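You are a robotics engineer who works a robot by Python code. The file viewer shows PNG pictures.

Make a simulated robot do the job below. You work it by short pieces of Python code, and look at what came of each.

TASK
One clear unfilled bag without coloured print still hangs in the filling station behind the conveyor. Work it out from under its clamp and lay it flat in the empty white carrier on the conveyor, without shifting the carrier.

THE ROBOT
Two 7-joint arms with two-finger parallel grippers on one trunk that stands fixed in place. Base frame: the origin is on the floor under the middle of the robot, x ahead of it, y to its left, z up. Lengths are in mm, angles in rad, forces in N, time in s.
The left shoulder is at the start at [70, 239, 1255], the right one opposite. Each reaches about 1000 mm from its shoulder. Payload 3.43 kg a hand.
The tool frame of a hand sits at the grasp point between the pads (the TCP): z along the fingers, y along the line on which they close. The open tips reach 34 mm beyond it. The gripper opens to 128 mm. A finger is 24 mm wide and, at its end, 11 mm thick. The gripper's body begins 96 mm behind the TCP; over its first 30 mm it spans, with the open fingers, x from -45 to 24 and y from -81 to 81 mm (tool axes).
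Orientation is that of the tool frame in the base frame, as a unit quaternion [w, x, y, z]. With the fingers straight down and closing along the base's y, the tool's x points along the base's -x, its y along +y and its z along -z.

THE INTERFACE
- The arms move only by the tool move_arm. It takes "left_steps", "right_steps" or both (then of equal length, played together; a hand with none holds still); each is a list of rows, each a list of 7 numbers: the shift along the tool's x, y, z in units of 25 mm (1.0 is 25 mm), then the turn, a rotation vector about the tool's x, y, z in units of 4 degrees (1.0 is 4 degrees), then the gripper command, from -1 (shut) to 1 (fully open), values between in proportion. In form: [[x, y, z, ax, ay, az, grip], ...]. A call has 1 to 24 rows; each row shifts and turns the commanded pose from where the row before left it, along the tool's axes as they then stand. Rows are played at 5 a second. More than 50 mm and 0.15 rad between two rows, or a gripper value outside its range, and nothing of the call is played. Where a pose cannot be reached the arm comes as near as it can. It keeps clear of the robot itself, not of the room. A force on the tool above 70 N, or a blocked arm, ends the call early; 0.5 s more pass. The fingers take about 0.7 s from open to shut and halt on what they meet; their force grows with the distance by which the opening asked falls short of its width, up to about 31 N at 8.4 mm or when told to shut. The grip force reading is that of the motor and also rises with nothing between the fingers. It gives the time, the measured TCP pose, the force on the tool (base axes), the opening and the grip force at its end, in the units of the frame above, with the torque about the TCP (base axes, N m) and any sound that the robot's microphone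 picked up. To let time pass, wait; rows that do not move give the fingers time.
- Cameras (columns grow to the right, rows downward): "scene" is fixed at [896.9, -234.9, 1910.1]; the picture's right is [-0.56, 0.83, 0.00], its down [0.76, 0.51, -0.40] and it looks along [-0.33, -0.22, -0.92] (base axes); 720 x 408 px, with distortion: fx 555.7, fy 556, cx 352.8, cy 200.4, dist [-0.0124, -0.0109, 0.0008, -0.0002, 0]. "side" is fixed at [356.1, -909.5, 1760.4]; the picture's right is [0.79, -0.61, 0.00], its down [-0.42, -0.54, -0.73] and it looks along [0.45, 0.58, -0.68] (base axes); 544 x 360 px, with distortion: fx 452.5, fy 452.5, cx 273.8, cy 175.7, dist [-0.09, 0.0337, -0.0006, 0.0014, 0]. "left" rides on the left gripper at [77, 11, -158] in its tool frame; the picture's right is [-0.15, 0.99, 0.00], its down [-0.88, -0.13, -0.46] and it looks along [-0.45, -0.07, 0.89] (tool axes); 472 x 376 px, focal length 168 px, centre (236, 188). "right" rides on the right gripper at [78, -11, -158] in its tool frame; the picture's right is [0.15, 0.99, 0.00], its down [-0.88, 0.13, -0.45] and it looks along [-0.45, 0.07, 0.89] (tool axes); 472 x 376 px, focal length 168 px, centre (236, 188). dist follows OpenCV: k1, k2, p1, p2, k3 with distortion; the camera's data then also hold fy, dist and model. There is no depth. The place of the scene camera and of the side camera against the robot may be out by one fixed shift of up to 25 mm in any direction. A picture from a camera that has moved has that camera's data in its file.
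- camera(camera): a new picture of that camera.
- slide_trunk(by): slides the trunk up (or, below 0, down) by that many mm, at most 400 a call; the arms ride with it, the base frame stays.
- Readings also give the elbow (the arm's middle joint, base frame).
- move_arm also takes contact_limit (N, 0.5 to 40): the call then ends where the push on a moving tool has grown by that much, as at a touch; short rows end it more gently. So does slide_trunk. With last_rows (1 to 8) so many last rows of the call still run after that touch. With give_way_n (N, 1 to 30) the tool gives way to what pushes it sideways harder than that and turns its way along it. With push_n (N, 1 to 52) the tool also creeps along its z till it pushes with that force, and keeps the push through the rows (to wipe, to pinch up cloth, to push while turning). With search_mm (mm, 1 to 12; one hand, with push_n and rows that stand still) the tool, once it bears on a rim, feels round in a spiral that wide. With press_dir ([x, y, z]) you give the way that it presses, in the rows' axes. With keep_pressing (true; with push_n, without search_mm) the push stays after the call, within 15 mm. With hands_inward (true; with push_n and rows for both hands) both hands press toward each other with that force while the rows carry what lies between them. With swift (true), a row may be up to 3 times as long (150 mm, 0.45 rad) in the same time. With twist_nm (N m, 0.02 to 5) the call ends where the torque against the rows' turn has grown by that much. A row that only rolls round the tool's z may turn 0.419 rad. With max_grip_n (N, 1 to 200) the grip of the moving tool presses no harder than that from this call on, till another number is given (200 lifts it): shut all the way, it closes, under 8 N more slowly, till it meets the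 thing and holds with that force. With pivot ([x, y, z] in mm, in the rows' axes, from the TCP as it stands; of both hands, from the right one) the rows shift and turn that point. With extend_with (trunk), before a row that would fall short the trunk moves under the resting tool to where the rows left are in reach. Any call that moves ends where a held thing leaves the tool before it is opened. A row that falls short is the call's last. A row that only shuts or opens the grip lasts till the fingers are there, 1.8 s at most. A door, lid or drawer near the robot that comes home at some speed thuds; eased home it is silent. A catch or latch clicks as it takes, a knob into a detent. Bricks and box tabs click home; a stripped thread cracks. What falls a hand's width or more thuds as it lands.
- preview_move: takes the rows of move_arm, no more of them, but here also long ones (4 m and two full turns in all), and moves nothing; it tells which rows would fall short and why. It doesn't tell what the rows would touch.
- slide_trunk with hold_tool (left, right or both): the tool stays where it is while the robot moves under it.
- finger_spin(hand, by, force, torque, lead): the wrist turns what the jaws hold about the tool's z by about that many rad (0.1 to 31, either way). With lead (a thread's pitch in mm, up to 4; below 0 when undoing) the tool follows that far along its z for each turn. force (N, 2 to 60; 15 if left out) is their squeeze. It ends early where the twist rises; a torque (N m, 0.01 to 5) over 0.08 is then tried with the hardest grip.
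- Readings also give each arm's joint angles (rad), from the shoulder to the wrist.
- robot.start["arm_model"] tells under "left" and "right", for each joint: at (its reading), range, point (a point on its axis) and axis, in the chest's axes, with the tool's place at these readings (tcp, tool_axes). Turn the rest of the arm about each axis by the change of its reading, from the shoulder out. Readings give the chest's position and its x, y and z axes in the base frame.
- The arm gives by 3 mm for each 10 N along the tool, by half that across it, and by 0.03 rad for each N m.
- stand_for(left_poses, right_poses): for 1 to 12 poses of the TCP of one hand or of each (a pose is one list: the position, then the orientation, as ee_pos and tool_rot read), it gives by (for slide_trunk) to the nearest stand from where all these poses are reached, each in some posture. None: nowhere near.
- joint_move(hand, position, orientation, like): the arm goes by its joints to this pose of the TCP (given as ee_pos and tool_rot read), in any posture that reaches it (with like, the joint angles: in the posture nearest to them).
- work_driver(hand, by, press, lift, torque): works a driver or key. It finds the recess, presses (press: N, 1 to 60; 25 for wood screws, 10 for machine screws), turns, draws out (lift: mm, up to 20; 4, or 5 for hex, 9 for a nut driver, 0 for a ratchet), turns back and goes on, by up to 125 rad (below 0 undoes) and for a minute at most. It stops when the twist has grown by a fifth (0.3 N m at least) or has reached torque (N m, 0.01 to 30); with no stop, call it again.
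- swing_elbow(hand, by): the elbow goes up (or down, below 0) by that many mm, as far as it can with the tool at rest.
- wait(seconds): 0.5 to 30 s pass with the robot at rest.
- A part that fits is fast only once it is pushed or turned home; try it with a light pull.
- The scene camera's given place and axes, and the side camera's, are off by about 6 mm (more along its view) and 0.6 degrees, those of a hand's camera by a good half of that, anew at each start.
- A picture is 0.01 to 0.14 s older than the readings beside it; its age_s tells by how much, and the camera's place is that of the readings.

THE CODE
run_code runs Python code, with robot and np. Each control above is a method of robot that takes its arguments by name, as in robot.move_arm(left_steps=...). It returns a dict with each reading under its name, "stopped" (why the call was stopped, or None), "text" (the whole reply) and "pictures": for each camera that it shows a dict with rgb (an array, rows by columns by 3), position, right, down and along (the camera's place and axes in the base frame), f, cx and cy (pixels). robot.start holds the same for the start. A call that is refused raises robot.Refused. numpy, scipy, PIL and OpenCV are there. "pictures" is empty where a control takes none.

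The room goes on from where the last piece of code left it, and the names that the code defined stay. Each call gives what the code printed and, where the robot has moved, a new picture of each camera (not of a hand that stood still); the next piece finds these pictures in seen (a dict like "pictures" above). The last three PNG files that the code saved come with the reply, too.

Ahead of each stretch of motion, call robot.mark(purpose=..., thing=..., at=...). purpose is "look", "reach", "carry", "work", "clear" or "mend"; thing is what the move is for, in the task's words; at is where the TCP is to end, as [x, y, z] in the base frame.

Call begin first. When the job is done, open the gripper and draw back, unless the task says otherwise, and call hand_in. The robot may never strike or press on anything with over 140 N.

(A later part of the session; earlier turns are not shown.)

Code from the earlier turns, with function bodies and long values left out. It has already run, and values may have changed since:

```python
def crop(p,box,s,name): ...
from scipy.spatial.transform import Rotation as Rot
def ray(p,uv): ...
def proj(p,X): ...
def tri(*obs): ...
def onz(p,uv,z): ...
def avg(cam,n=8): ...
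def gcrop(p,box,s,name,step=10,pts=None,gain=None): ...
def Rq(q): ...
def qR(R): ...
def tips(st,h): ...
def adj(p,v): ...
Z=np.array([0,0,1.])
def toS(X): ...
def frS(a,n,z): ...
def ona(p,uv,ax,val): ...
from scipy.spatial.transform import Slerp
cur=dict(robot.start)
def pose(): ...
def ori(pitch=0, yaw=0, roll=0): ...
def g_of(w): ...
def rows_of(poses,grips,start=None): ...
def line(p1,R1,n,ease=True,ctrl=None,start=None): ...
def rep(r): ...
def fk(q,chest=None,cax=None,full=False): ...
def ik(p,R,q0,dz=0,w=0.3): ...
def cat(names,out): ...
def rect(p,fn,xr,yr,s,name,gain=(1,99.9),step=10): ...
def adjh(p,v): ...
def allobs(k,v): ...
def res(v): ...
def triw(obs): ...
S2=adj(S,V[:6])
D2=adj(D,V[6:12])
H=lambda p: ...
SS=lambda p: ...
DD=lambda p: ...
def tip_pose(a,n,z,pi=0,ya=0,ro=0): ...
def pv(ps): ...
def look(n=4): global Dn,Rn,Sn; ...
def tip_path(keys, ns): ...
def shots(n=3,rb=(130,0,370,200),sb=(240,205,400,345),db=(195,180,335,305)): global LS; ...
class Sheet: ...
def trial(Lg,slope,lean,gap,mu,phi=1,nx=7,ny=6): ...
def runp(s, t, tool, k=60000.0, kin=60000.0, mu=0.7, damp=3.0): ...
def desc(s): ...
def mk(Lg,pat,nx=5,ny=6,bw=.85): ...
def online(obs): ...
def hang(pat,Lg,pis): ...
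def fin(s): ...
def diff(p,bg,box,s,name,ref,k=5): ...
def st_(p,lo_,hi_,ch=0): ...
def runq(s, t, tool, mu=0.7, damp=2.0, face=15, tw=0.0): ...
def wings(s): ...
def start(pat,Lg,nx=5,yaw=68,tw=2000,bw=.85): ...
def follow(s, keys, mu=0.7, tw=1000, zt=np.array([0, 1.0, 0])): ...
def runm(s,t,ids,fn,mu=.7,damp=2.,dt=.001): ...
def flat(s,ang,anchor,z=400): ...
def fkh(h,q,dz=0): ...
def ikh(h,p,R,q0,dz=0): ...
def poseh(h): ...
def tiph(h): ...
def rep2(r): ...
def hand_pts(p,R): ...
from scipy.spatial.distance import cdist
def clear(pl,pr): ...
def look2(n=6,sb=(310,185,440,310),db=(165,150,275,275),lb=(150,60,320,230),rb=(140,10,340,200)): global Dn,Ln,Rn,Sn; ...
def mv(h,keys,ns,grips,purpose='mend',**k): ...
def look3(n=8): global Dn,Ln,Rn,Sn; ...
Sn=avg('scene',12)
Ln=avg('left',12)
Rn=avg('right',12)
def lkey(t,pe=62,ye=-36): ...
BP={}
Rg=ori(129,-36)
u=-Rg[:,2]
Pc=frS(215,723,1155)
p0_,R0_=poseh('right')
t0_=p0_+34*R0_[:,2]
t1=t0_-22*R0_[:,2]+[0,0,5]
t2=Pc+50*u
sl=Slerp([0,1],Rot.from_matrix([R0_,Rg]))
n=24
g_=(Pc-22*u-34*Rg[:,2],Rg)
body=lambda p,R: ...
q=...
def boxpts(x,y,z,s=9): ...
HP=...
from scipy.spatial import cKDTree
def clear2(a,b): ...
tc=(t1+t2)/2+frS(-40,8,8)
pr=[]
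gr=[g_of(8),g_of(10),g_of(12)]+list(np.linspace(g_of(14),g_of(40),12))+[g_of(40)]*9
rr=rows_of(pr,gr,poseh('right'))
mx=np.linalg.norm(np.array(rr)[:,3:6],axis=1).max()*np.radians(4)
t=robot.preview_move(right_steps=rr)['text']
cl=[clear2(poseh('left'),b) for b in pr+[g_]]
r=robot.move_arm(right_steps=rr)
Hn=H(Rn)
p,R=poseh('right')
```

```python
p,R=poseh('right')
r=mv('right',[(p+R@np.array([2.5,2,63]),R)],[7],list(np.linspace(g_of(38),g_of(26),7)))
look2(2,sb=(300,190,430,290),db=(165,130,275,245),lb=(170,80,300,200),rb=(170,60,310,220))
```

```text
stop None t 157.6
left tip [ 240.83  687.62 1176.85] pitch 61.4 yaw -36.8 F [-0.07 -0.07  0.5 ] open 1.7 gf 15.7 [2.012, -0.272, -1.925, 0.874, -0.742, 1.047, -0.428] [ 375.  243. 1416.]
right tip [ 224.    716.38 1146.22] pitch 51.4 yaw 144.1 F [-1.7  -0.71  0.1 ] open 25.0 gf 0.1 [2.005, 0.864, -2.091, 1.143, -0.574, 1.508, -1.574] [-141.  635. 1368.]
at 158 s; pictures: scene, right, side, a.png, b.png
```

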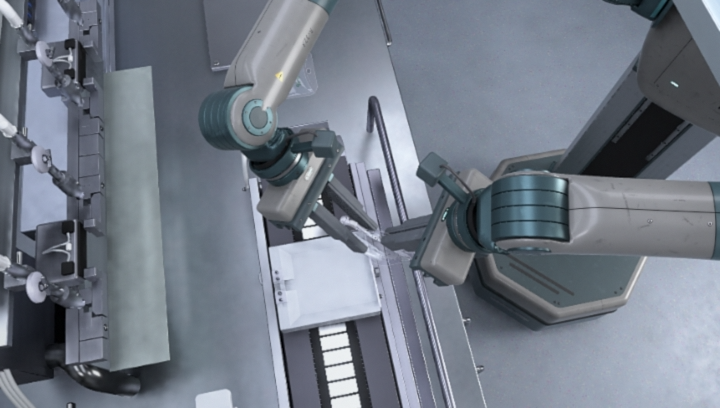

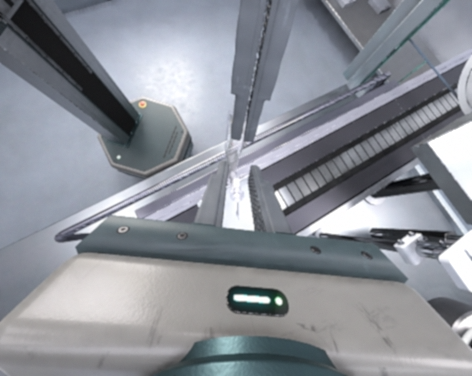

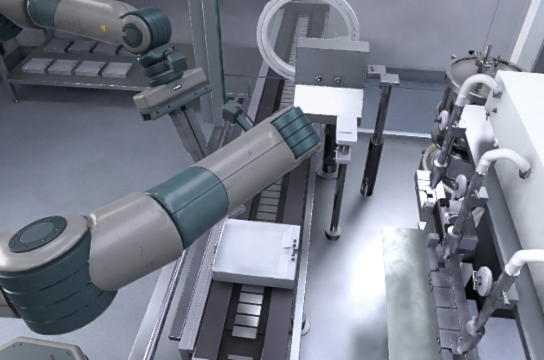

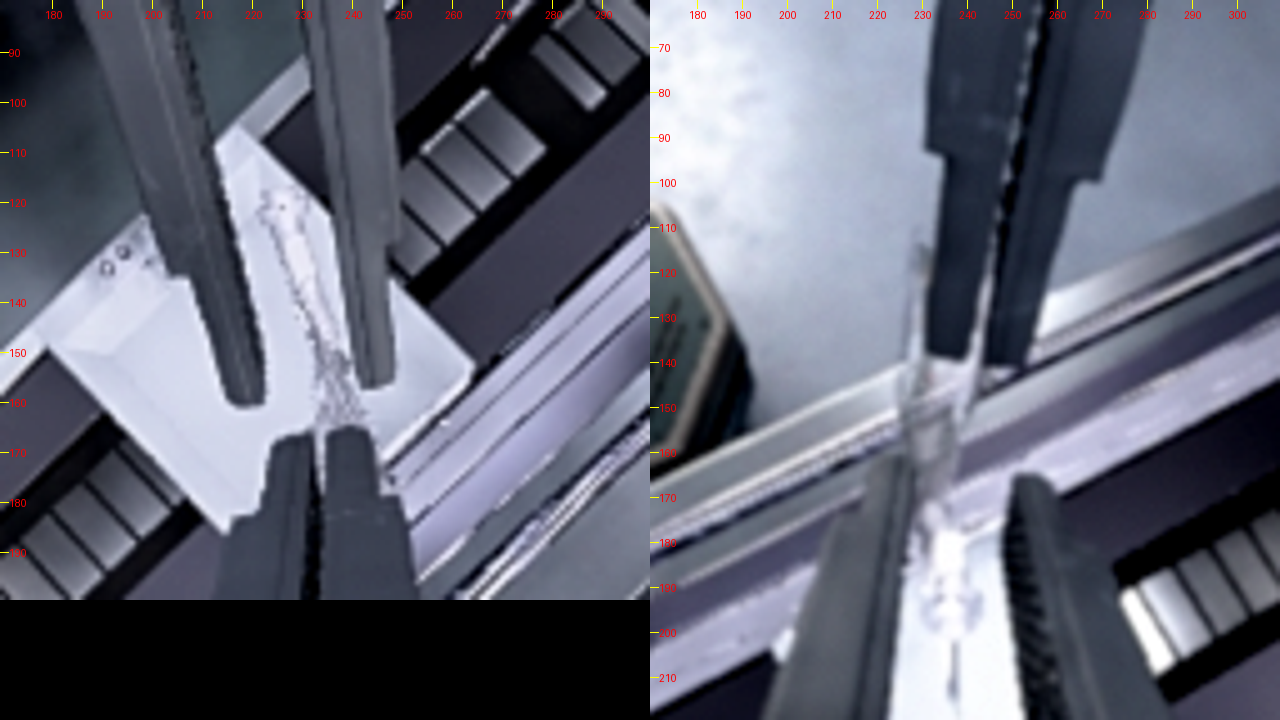

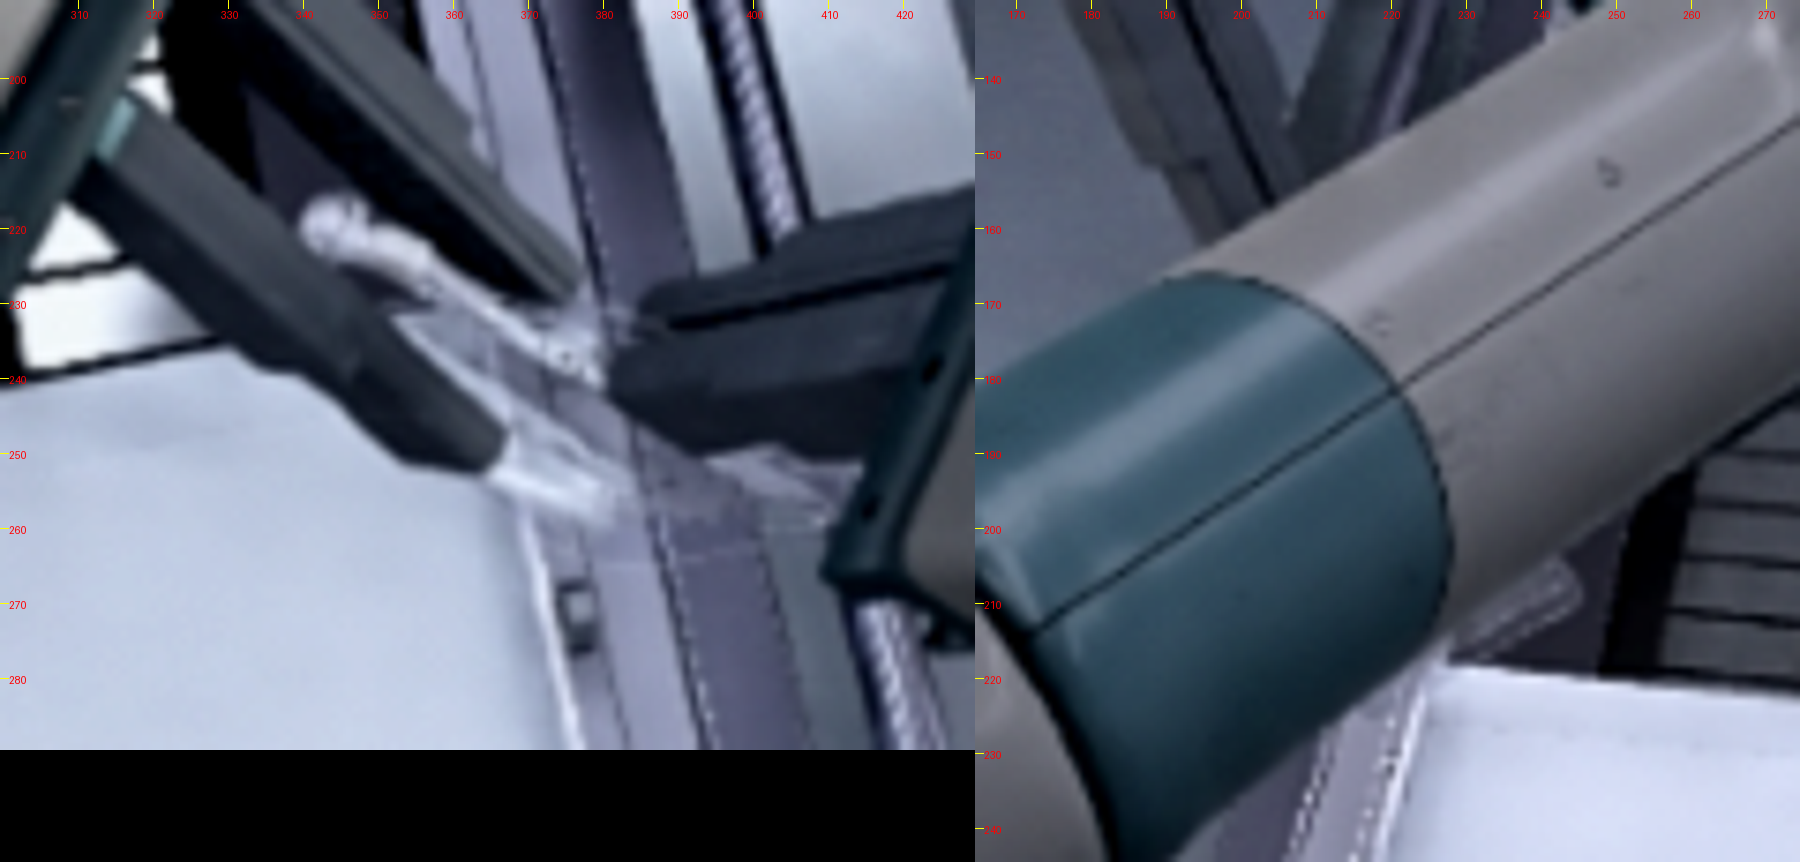

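```python
print(tiph('left'),tiph('right'))
```

```text
[ 240.83  687.62 1176.85] [ 224.    716.38 1146.22]
at 158 s; pictures: none, as the robot has not moved
```

```python
look2(6)
from PIL import Image
Image.fromarray(Sn['rgb'].astype('uint8')).resize((1440,816)).save('c.png')
```

```text
at 158 s; pictures: a.png, b.png, c.png
```

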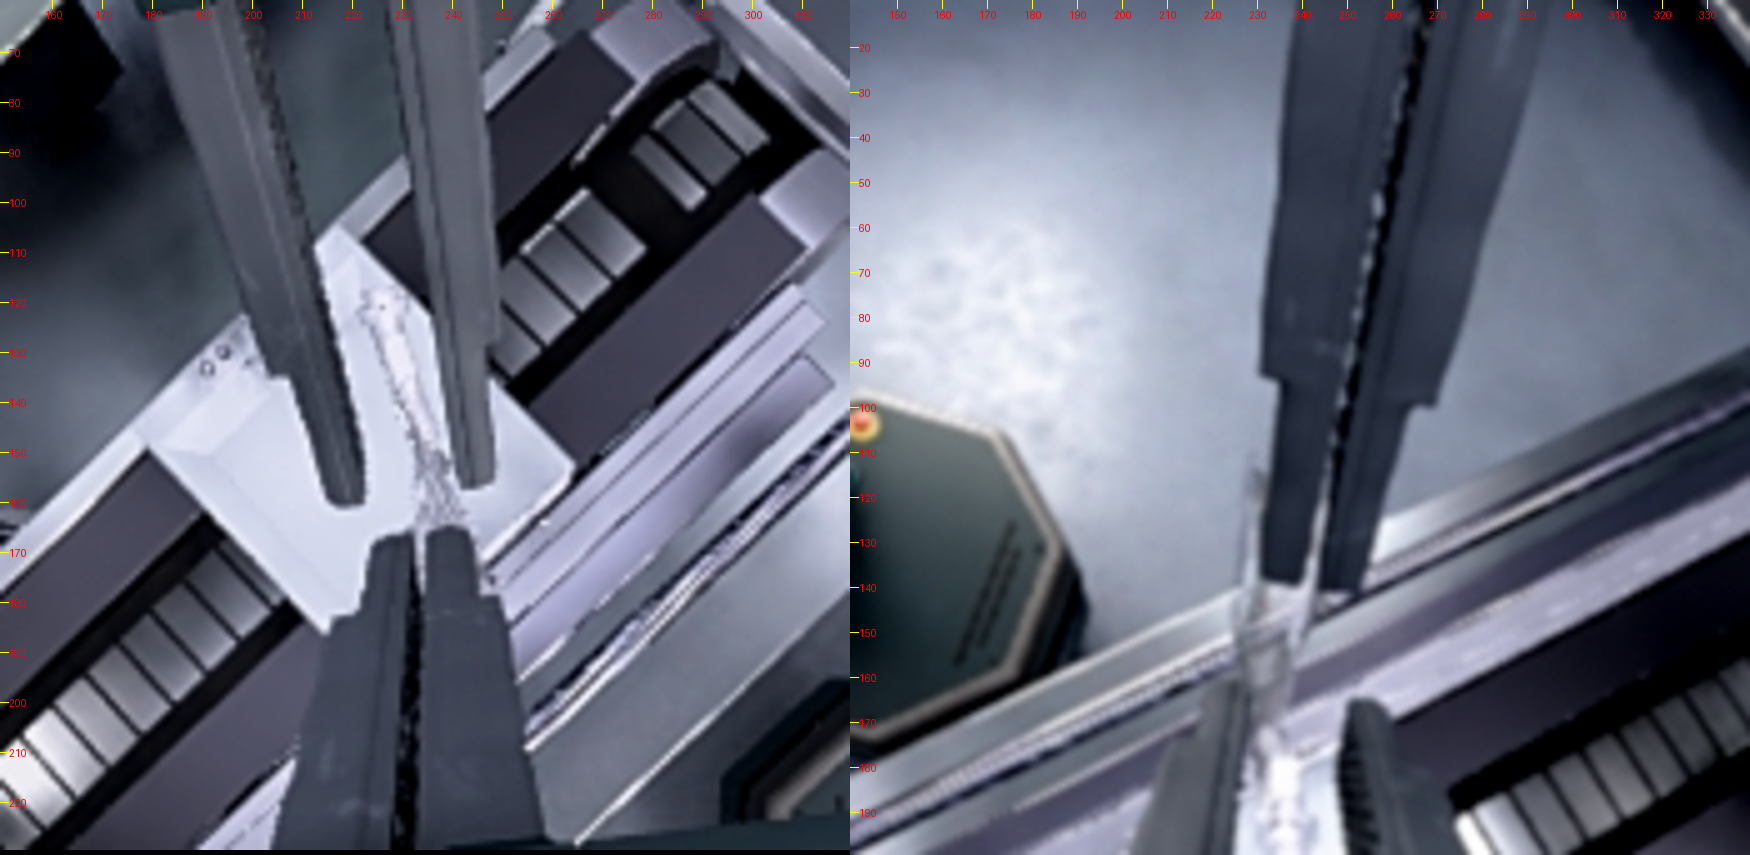

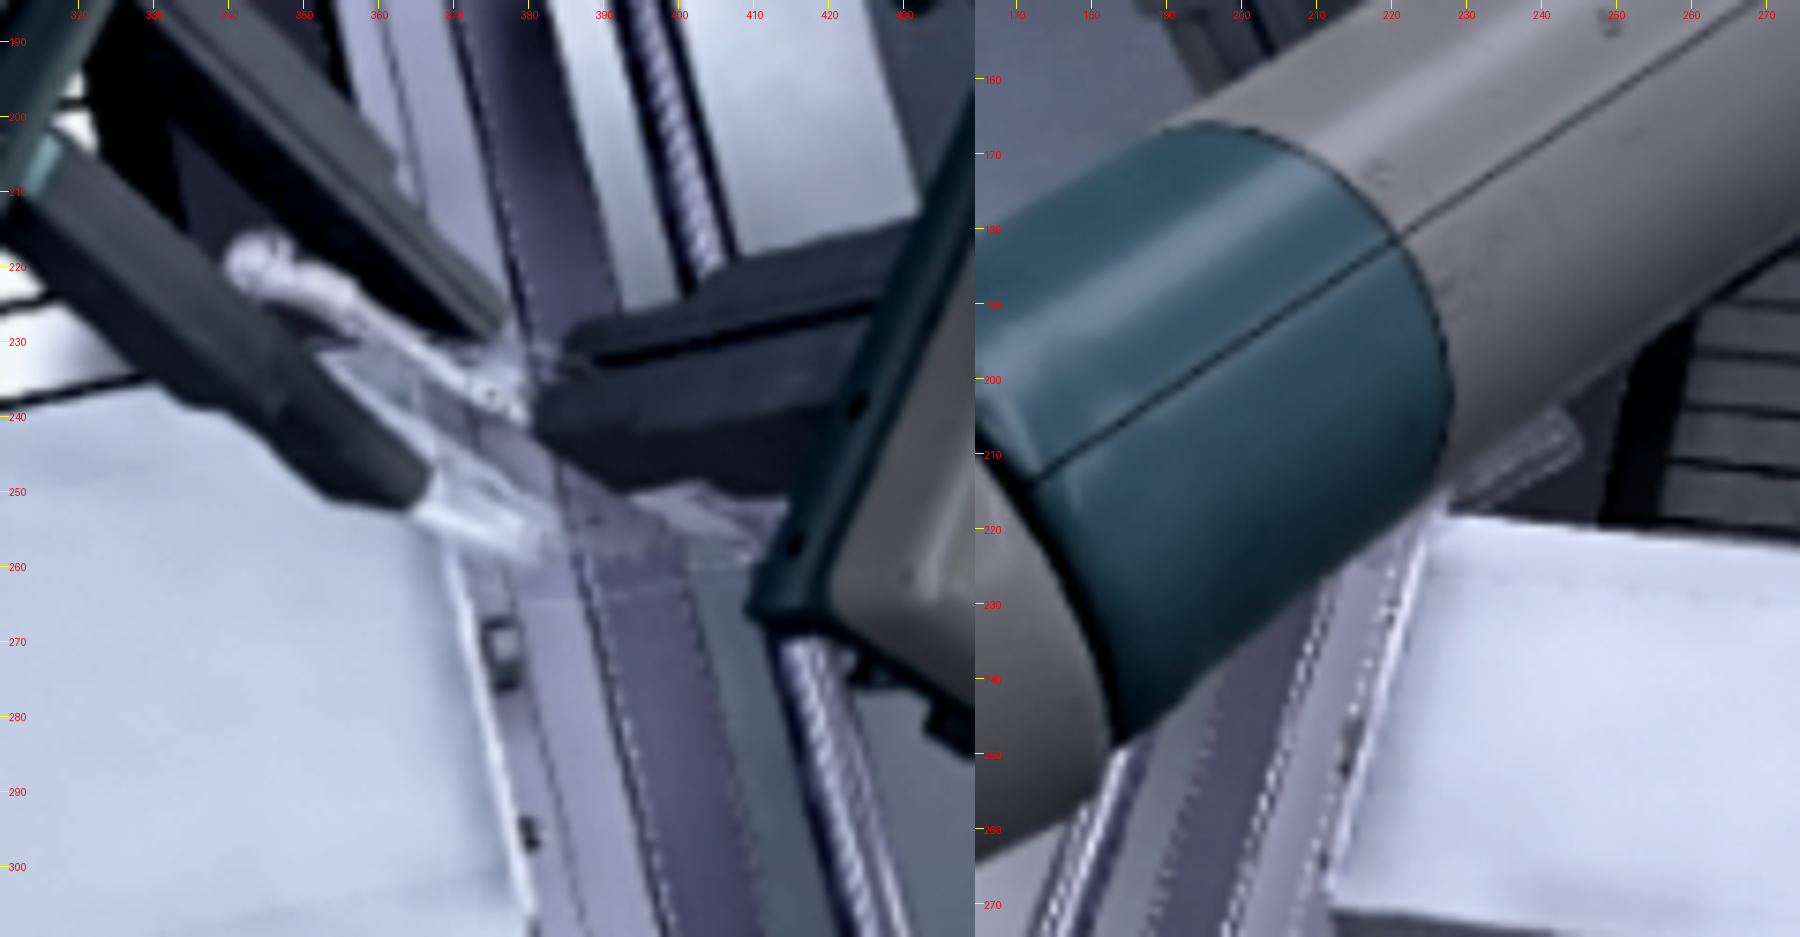

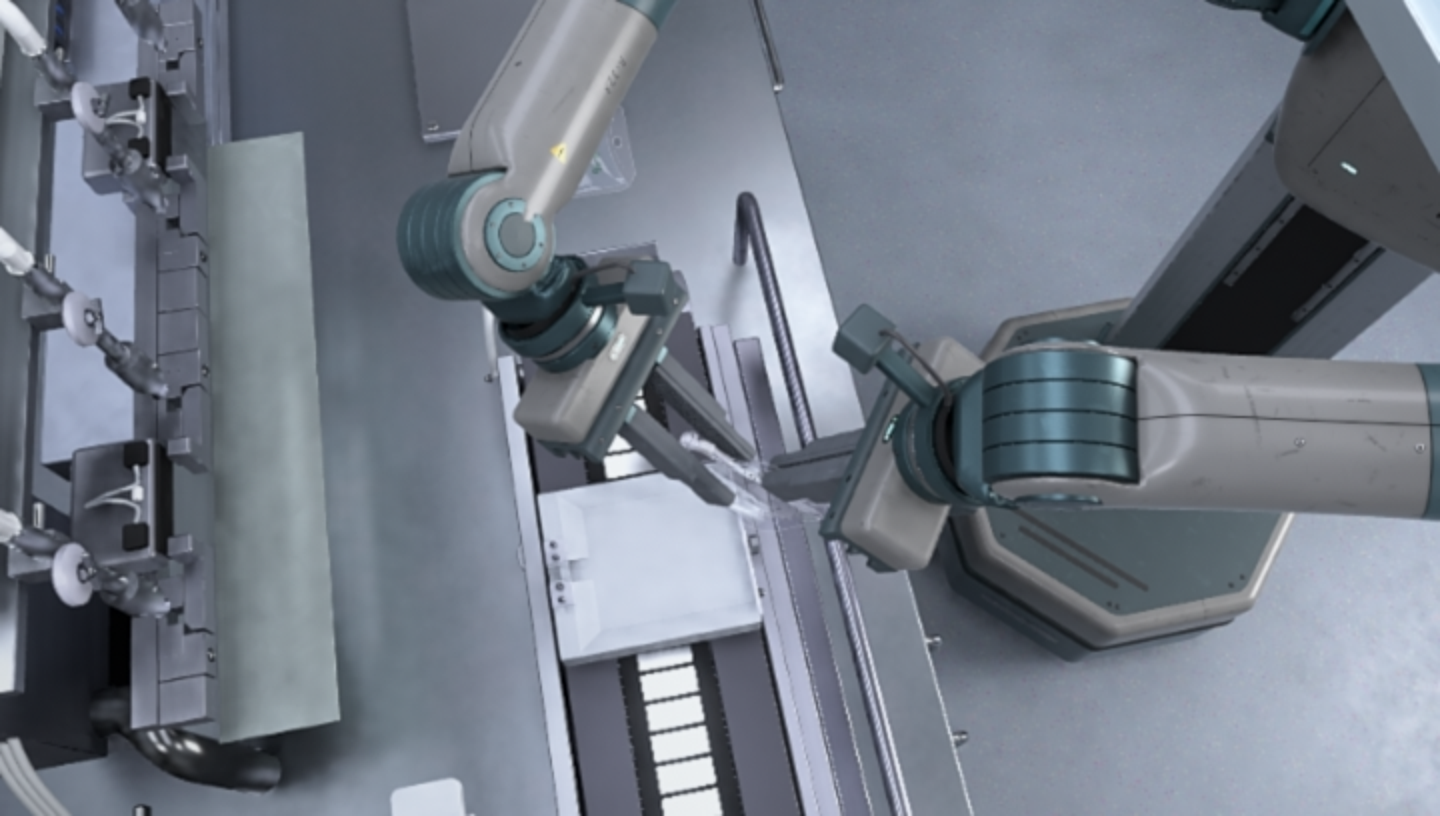

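```python
p,R=poseh('right')
robot.mark(purpose="mend",thing="clear unfilled bag",at=[float(x) for x in p-2*R[:,1]])
r=robot.move_arm(right_steps=[[0,-0.04,0,0,0,0,g_of(16)],[0,-0.04,0,0,0,0,g_of(8)],[0,0,0,0,0,0,-1]],max_grip_n=15);rep2(r)
look2(6)
```

```text
stop None t 158.8
left tip [ 240.83  687.76 1176.85] pitch 61.4 yaw -36.8 F [ 0.21  0.21 -0.4 ] open 1.7 gf 16.1 [2.012, -0.272, -1.925, 0.874, -0.742, 1.047, -0.428] [ 375.  243. 1416.]
right tip [ 221.96  715.83 1146.46] pitch 51.3 yaw 144.2 F [ 0.28  0.42 -0.2 ] open 2.0 gf 16.1 [2.005, 0.867, -2.089, 1.147, -0.572, 1.511, -1.573] [-143.  634. 1364.]
at 159 s; pictures: scene, right, side, a.png, b.png
```

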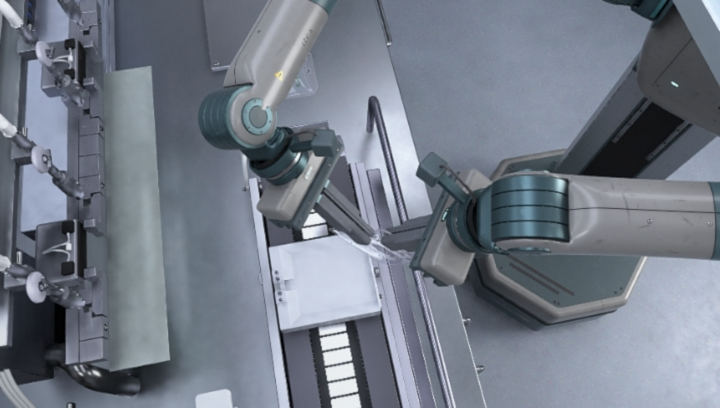

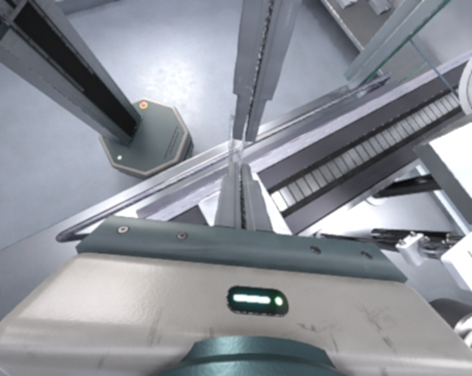

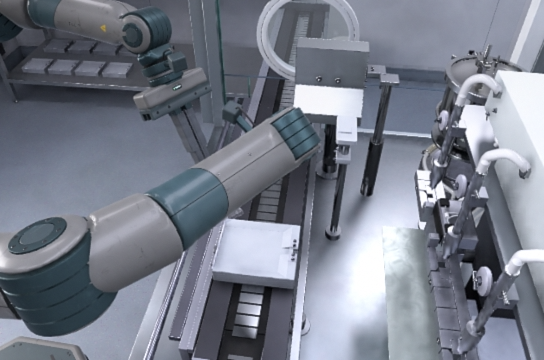

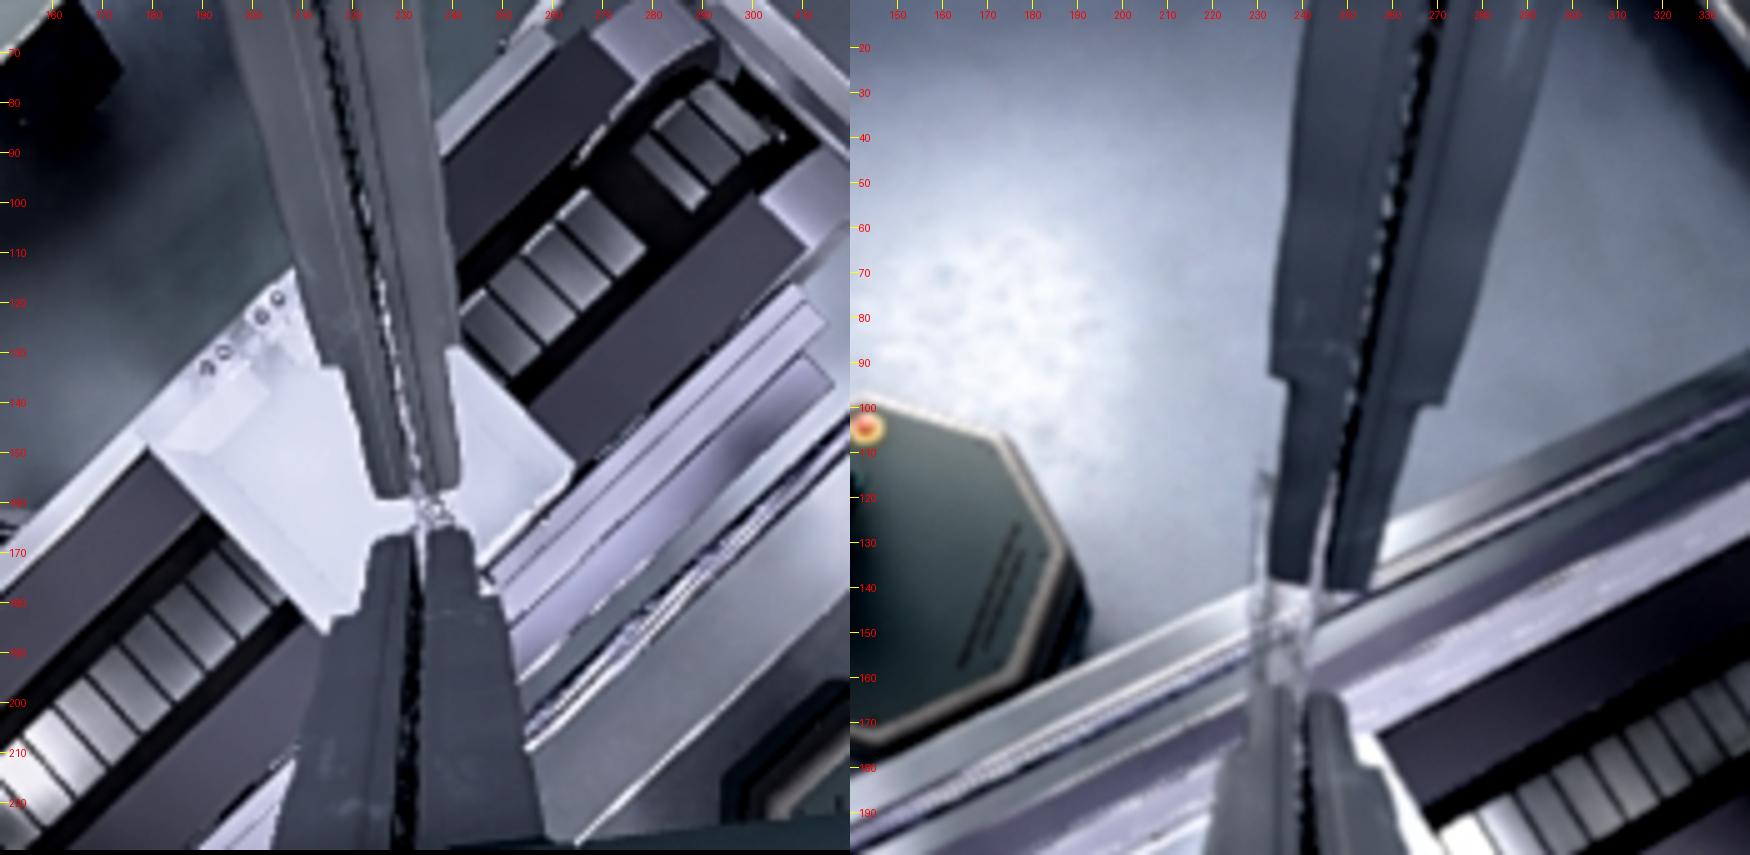

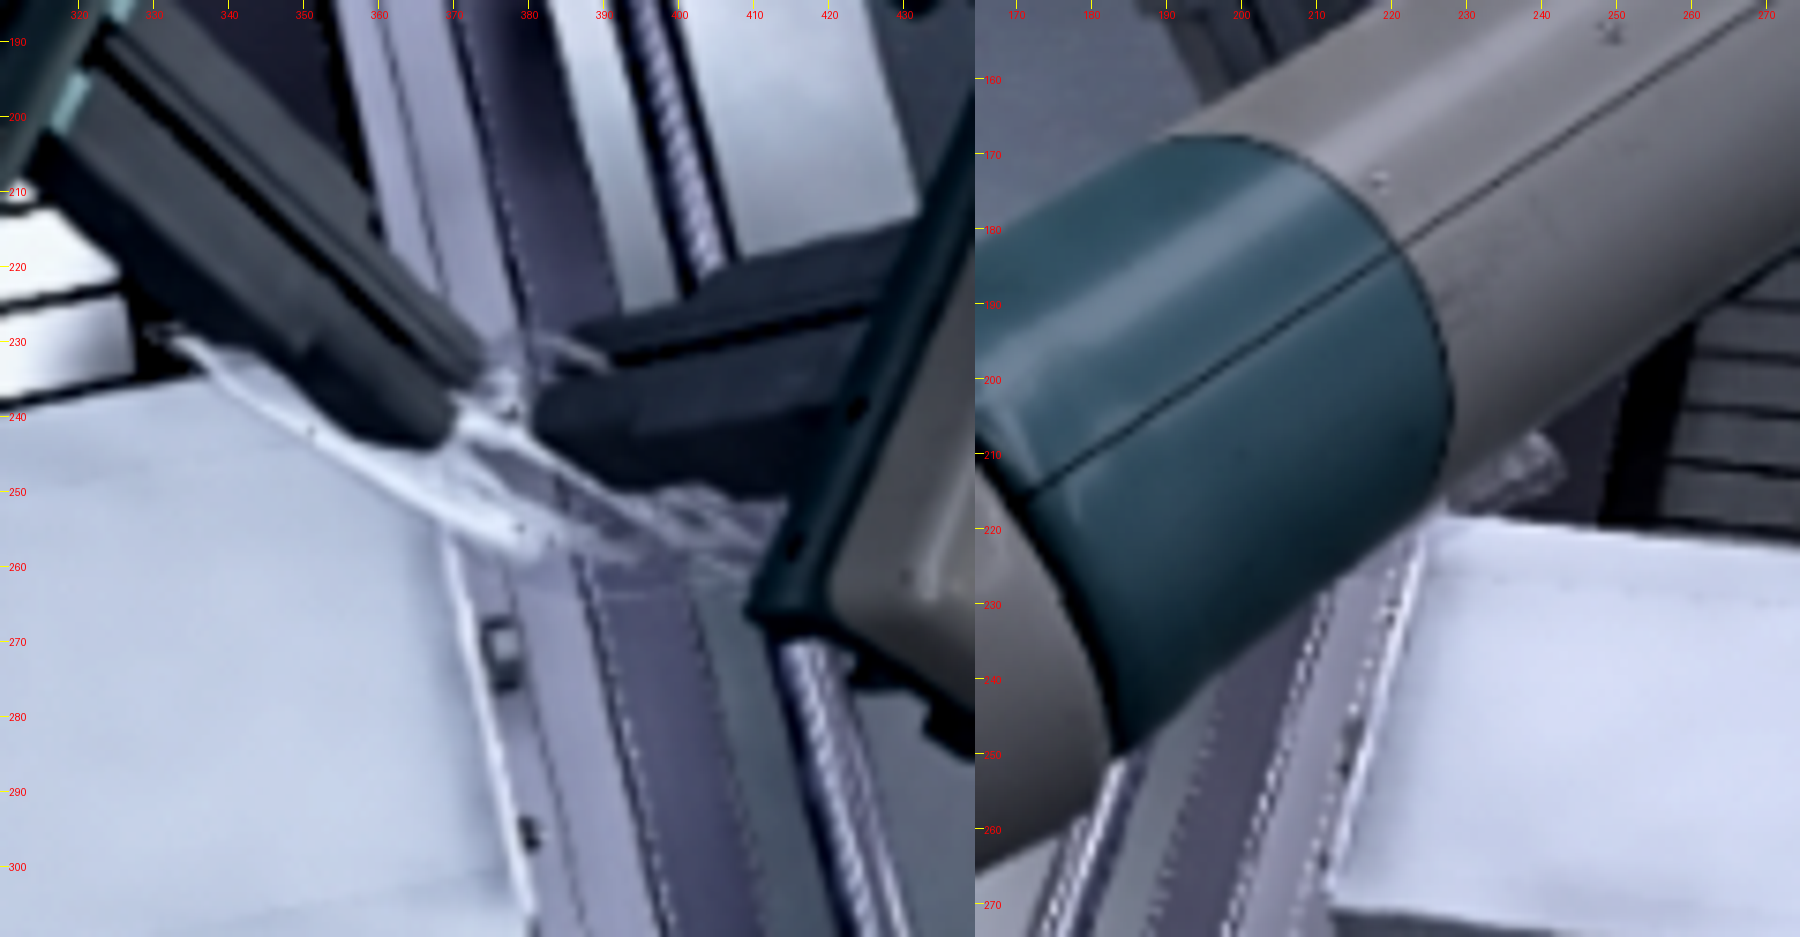

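```python
pr,Rr=poseh('right');pl,Rl=poseh('left')
piv=pr+34*Rr[:,2]
Rt=ori(90,-36)
dR=Rot.from_matrix(Rt@Rr.T).as_rotvec();print(np.degrees(np.linalg.norm(dR)))
n=8
PR=[];PL=[]
for i in range(1,n+1):
    t=i/n;t=.5*t+.5*(3*t*t-2*t**3)
    Q=Rot.from_rotvec(dR*t).as_matrix()
    PR.append((piv+Q@(pr-piv),Q@Rr))
    d=(pl+34*Rl[:,2]-piv);d/=np.linalg.norm(d)
    PL.append((piv+Q@(pl-piv-1.0*t*d),Q@Rl))
rr=rows_of(PR,[-1]*n,(pr,Rr));rl=rows_of(PL,[-1]*n,(pl,Rl))
print(robot.preview_move(left_steps=rl,right_steps=rr)['text'])
print([toS(p+34*R[:,2]).round() for p,R in PL], clear2(PL[-1],PR[-1]))
p,R=PL[-1];pts=np.array([toS(x) for x in p+HP@R.T]);print(pts.min(0),pts.max(0))
```

```text
38.69055963549368
every row is in reach
[array([ 242.,  686., 1175.]), array([ 243.,  685., 1172.]), array([ 244.,  683., 1168.]), array([ 245.,  682., 1164.]), array([ 246.,  680., 1159.]), array([ 247.,  680., 1155.]), array([ 247.,  679., 1152.]), array([ 247.,  679., 1149.])] 74
[ 244.61  408.8  1138.43] [ 463.5   663.94 1331.47]
at 159 s; pictures: scene, side
```

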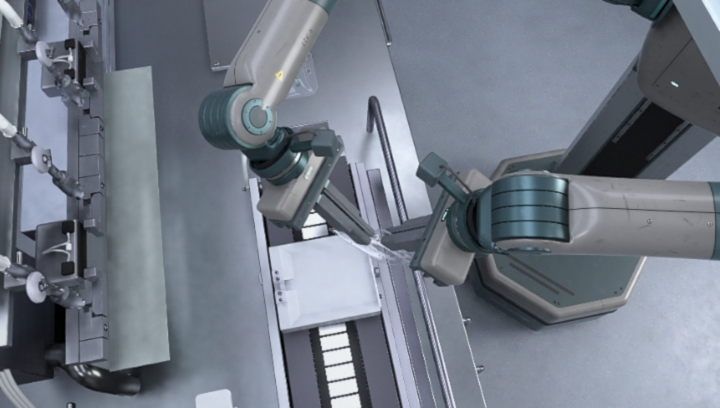

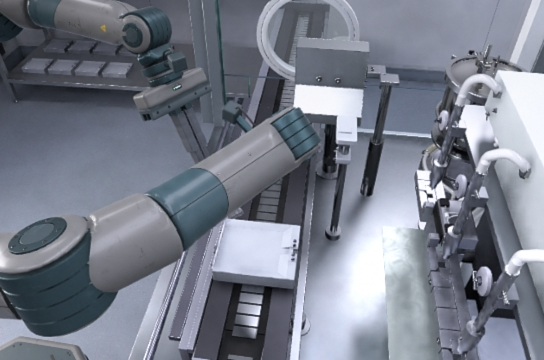

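```python
robot.mark(purpose="carry",thing="clear unfilled bag",at=[float(x) for x in PR[-1][0]])
r=robot.move_arm(left_steps=rl,right_steps=rr);rep2(r)
look2(6,sb=(310,185,440,310),db=(165,150,275,275),lb=(150,40,320,230))
```

```text
stop None t 161.9
left tip [ 248.1   677.76 1149.02] pitch 23.0 yaw -36.0 F [ 1.41 -0.99  0.1 ] open 1.7 gf 15.9 [1.747, 0.108, -1.826, 1.463, -0.902, 0.213, -0.506] [ 528.  167. 1326.]
right tip [ 222.03  714.47 1145.8 ] pitch 89.8 yaw -130.4 F [-1.27  0.71  0.  ] open 1.9 gf 15.8 [2.19, 0.721, -2.178, 1.452, -1.103, 1.473, -1.162] [-104.  609. 1438.]
at 166 s; pictures: scene, right, left, side, a.png, b.png
```

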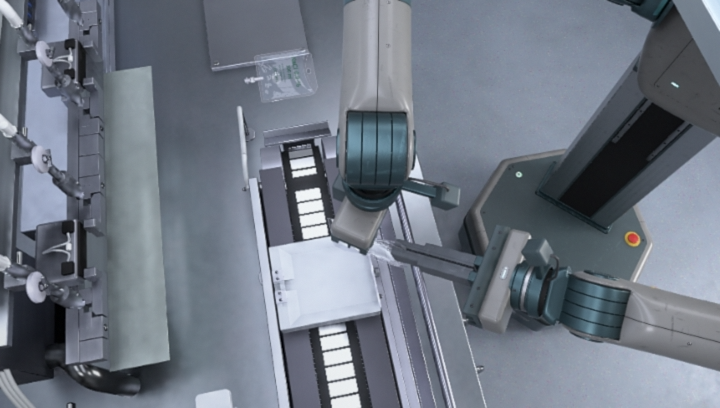

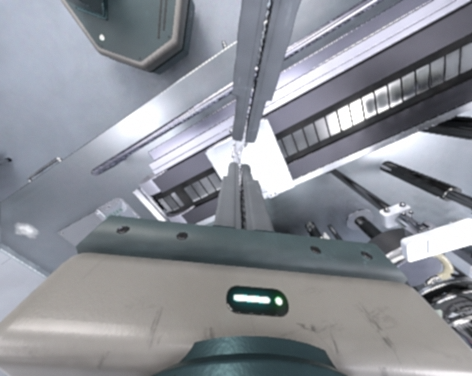

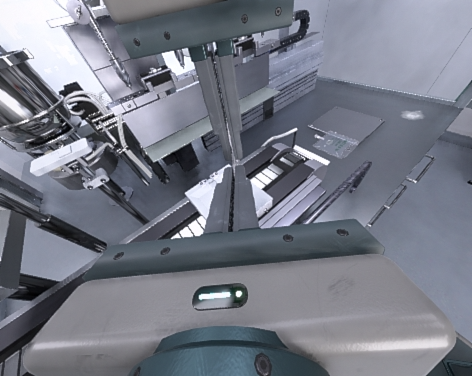

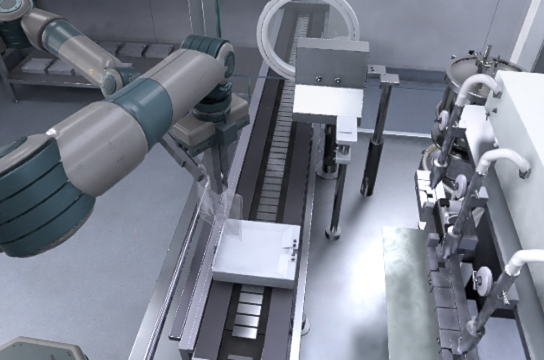

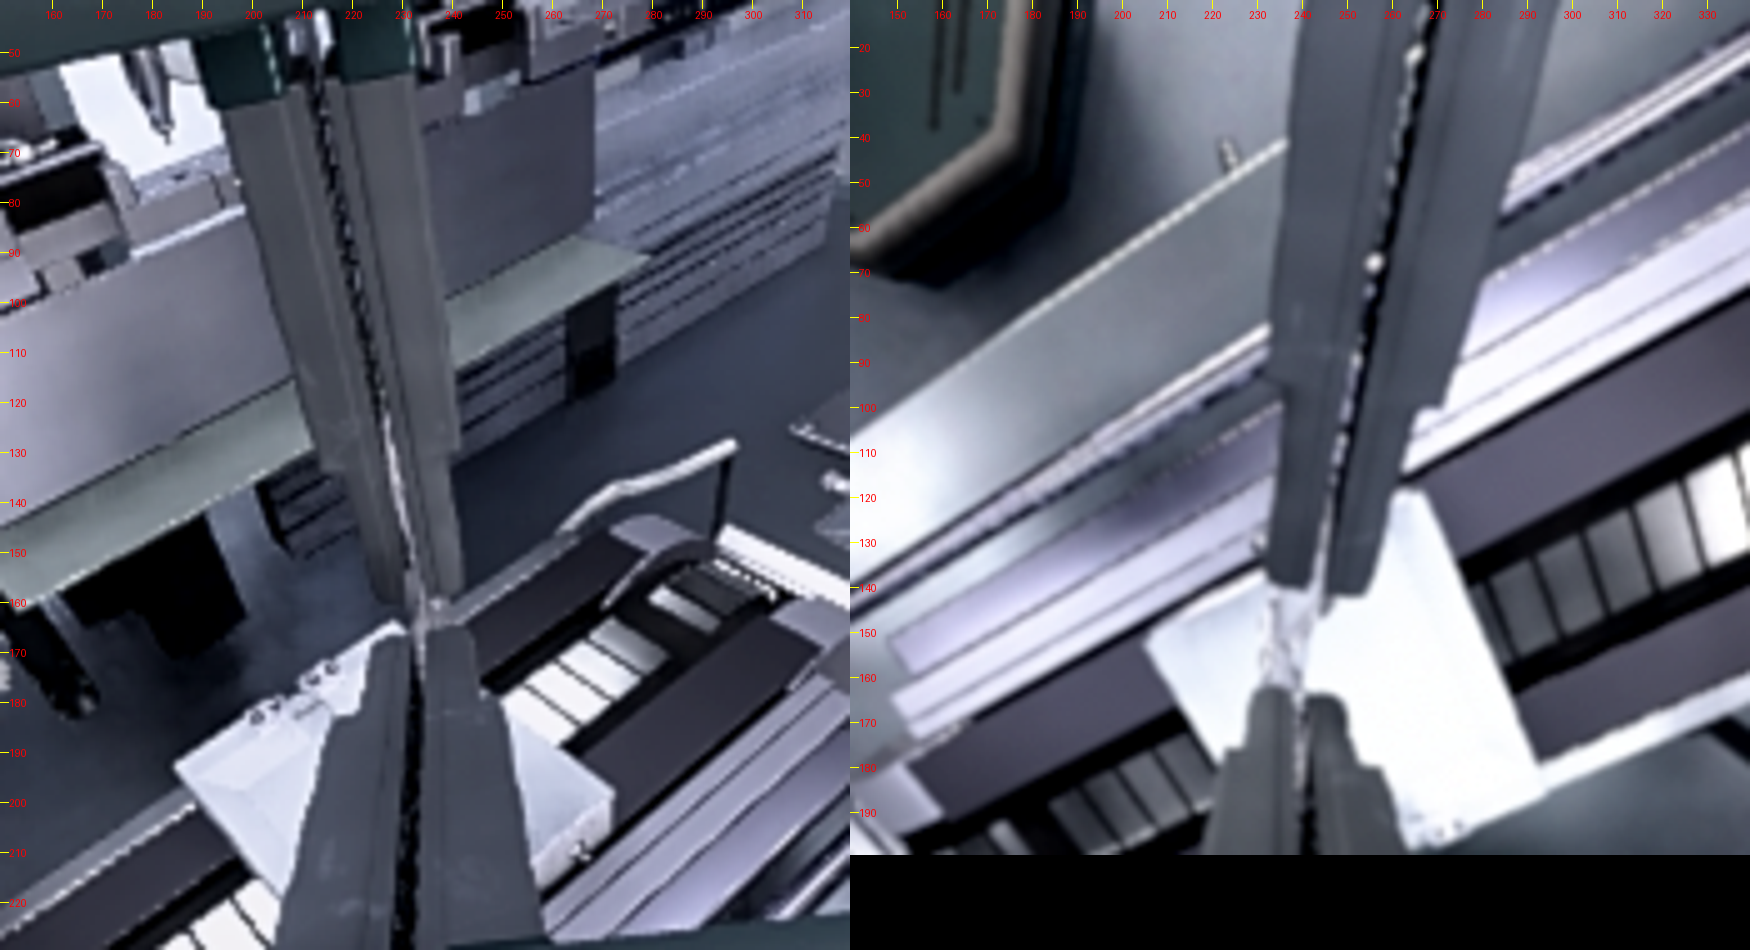

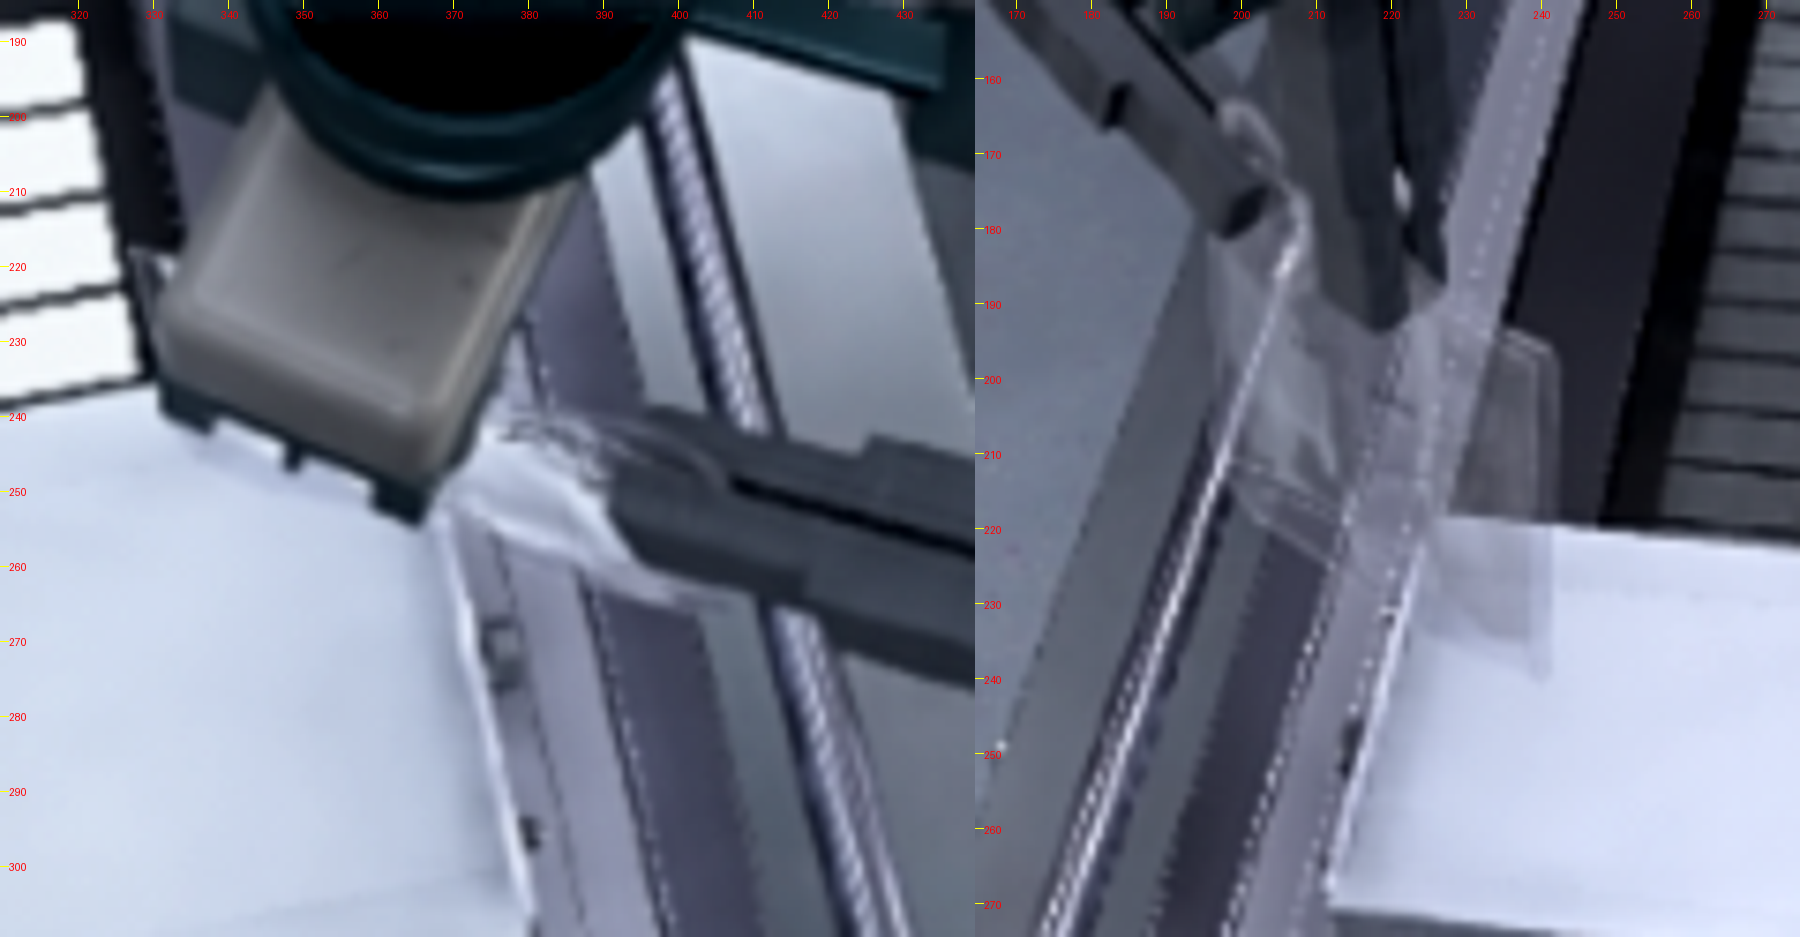

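```python
pl,Rl=poseh('left')
keys=[(pl,Rl),(pl-40*Rl[:,2],Rl),(pl-150*Rl[:,2],Rl)]
print(clear2(keys[-1],tip_pose(222,714,1120,90,-90)),clear2(keys[-1],tip_pose(222,714,1146,90,-36)),toS(keys[-1][0]+34*Rl[:,2]))
r=mv('left',keys,[1,2,4],g_of(30),purpose='clear')
look2(6,sb=(310,185,440,310),db=(165,150,275,275),lb=(150,40,320,230))
```

```text
144 154 [ 329.3   566.08 1207.62]
stop None t 171.5
left tip [ 329.41  566.82 1207.51] pitch 23.2 yaw -36.1 F [0.14 0.14 0.4 ] open 29.7 gf 0.0 [1.845, 0.426, -1.794, 1.74, -0.867, 0.293, -0.522] [ 599.   50. 1358.]
right tip [ 222.38  714.12 1145.8 ] pitch 89.8 yaw -130.4 F [ 0.14 -0.28  0.8 ] open 1.9 gf 15.8 [2.19, 0.721, -2.178, 1.452, -1.103, 1.471, -1.164] [-104.  609. 1438.]
at 175 s; pictures: scene, left, side, a.png, b.png
```

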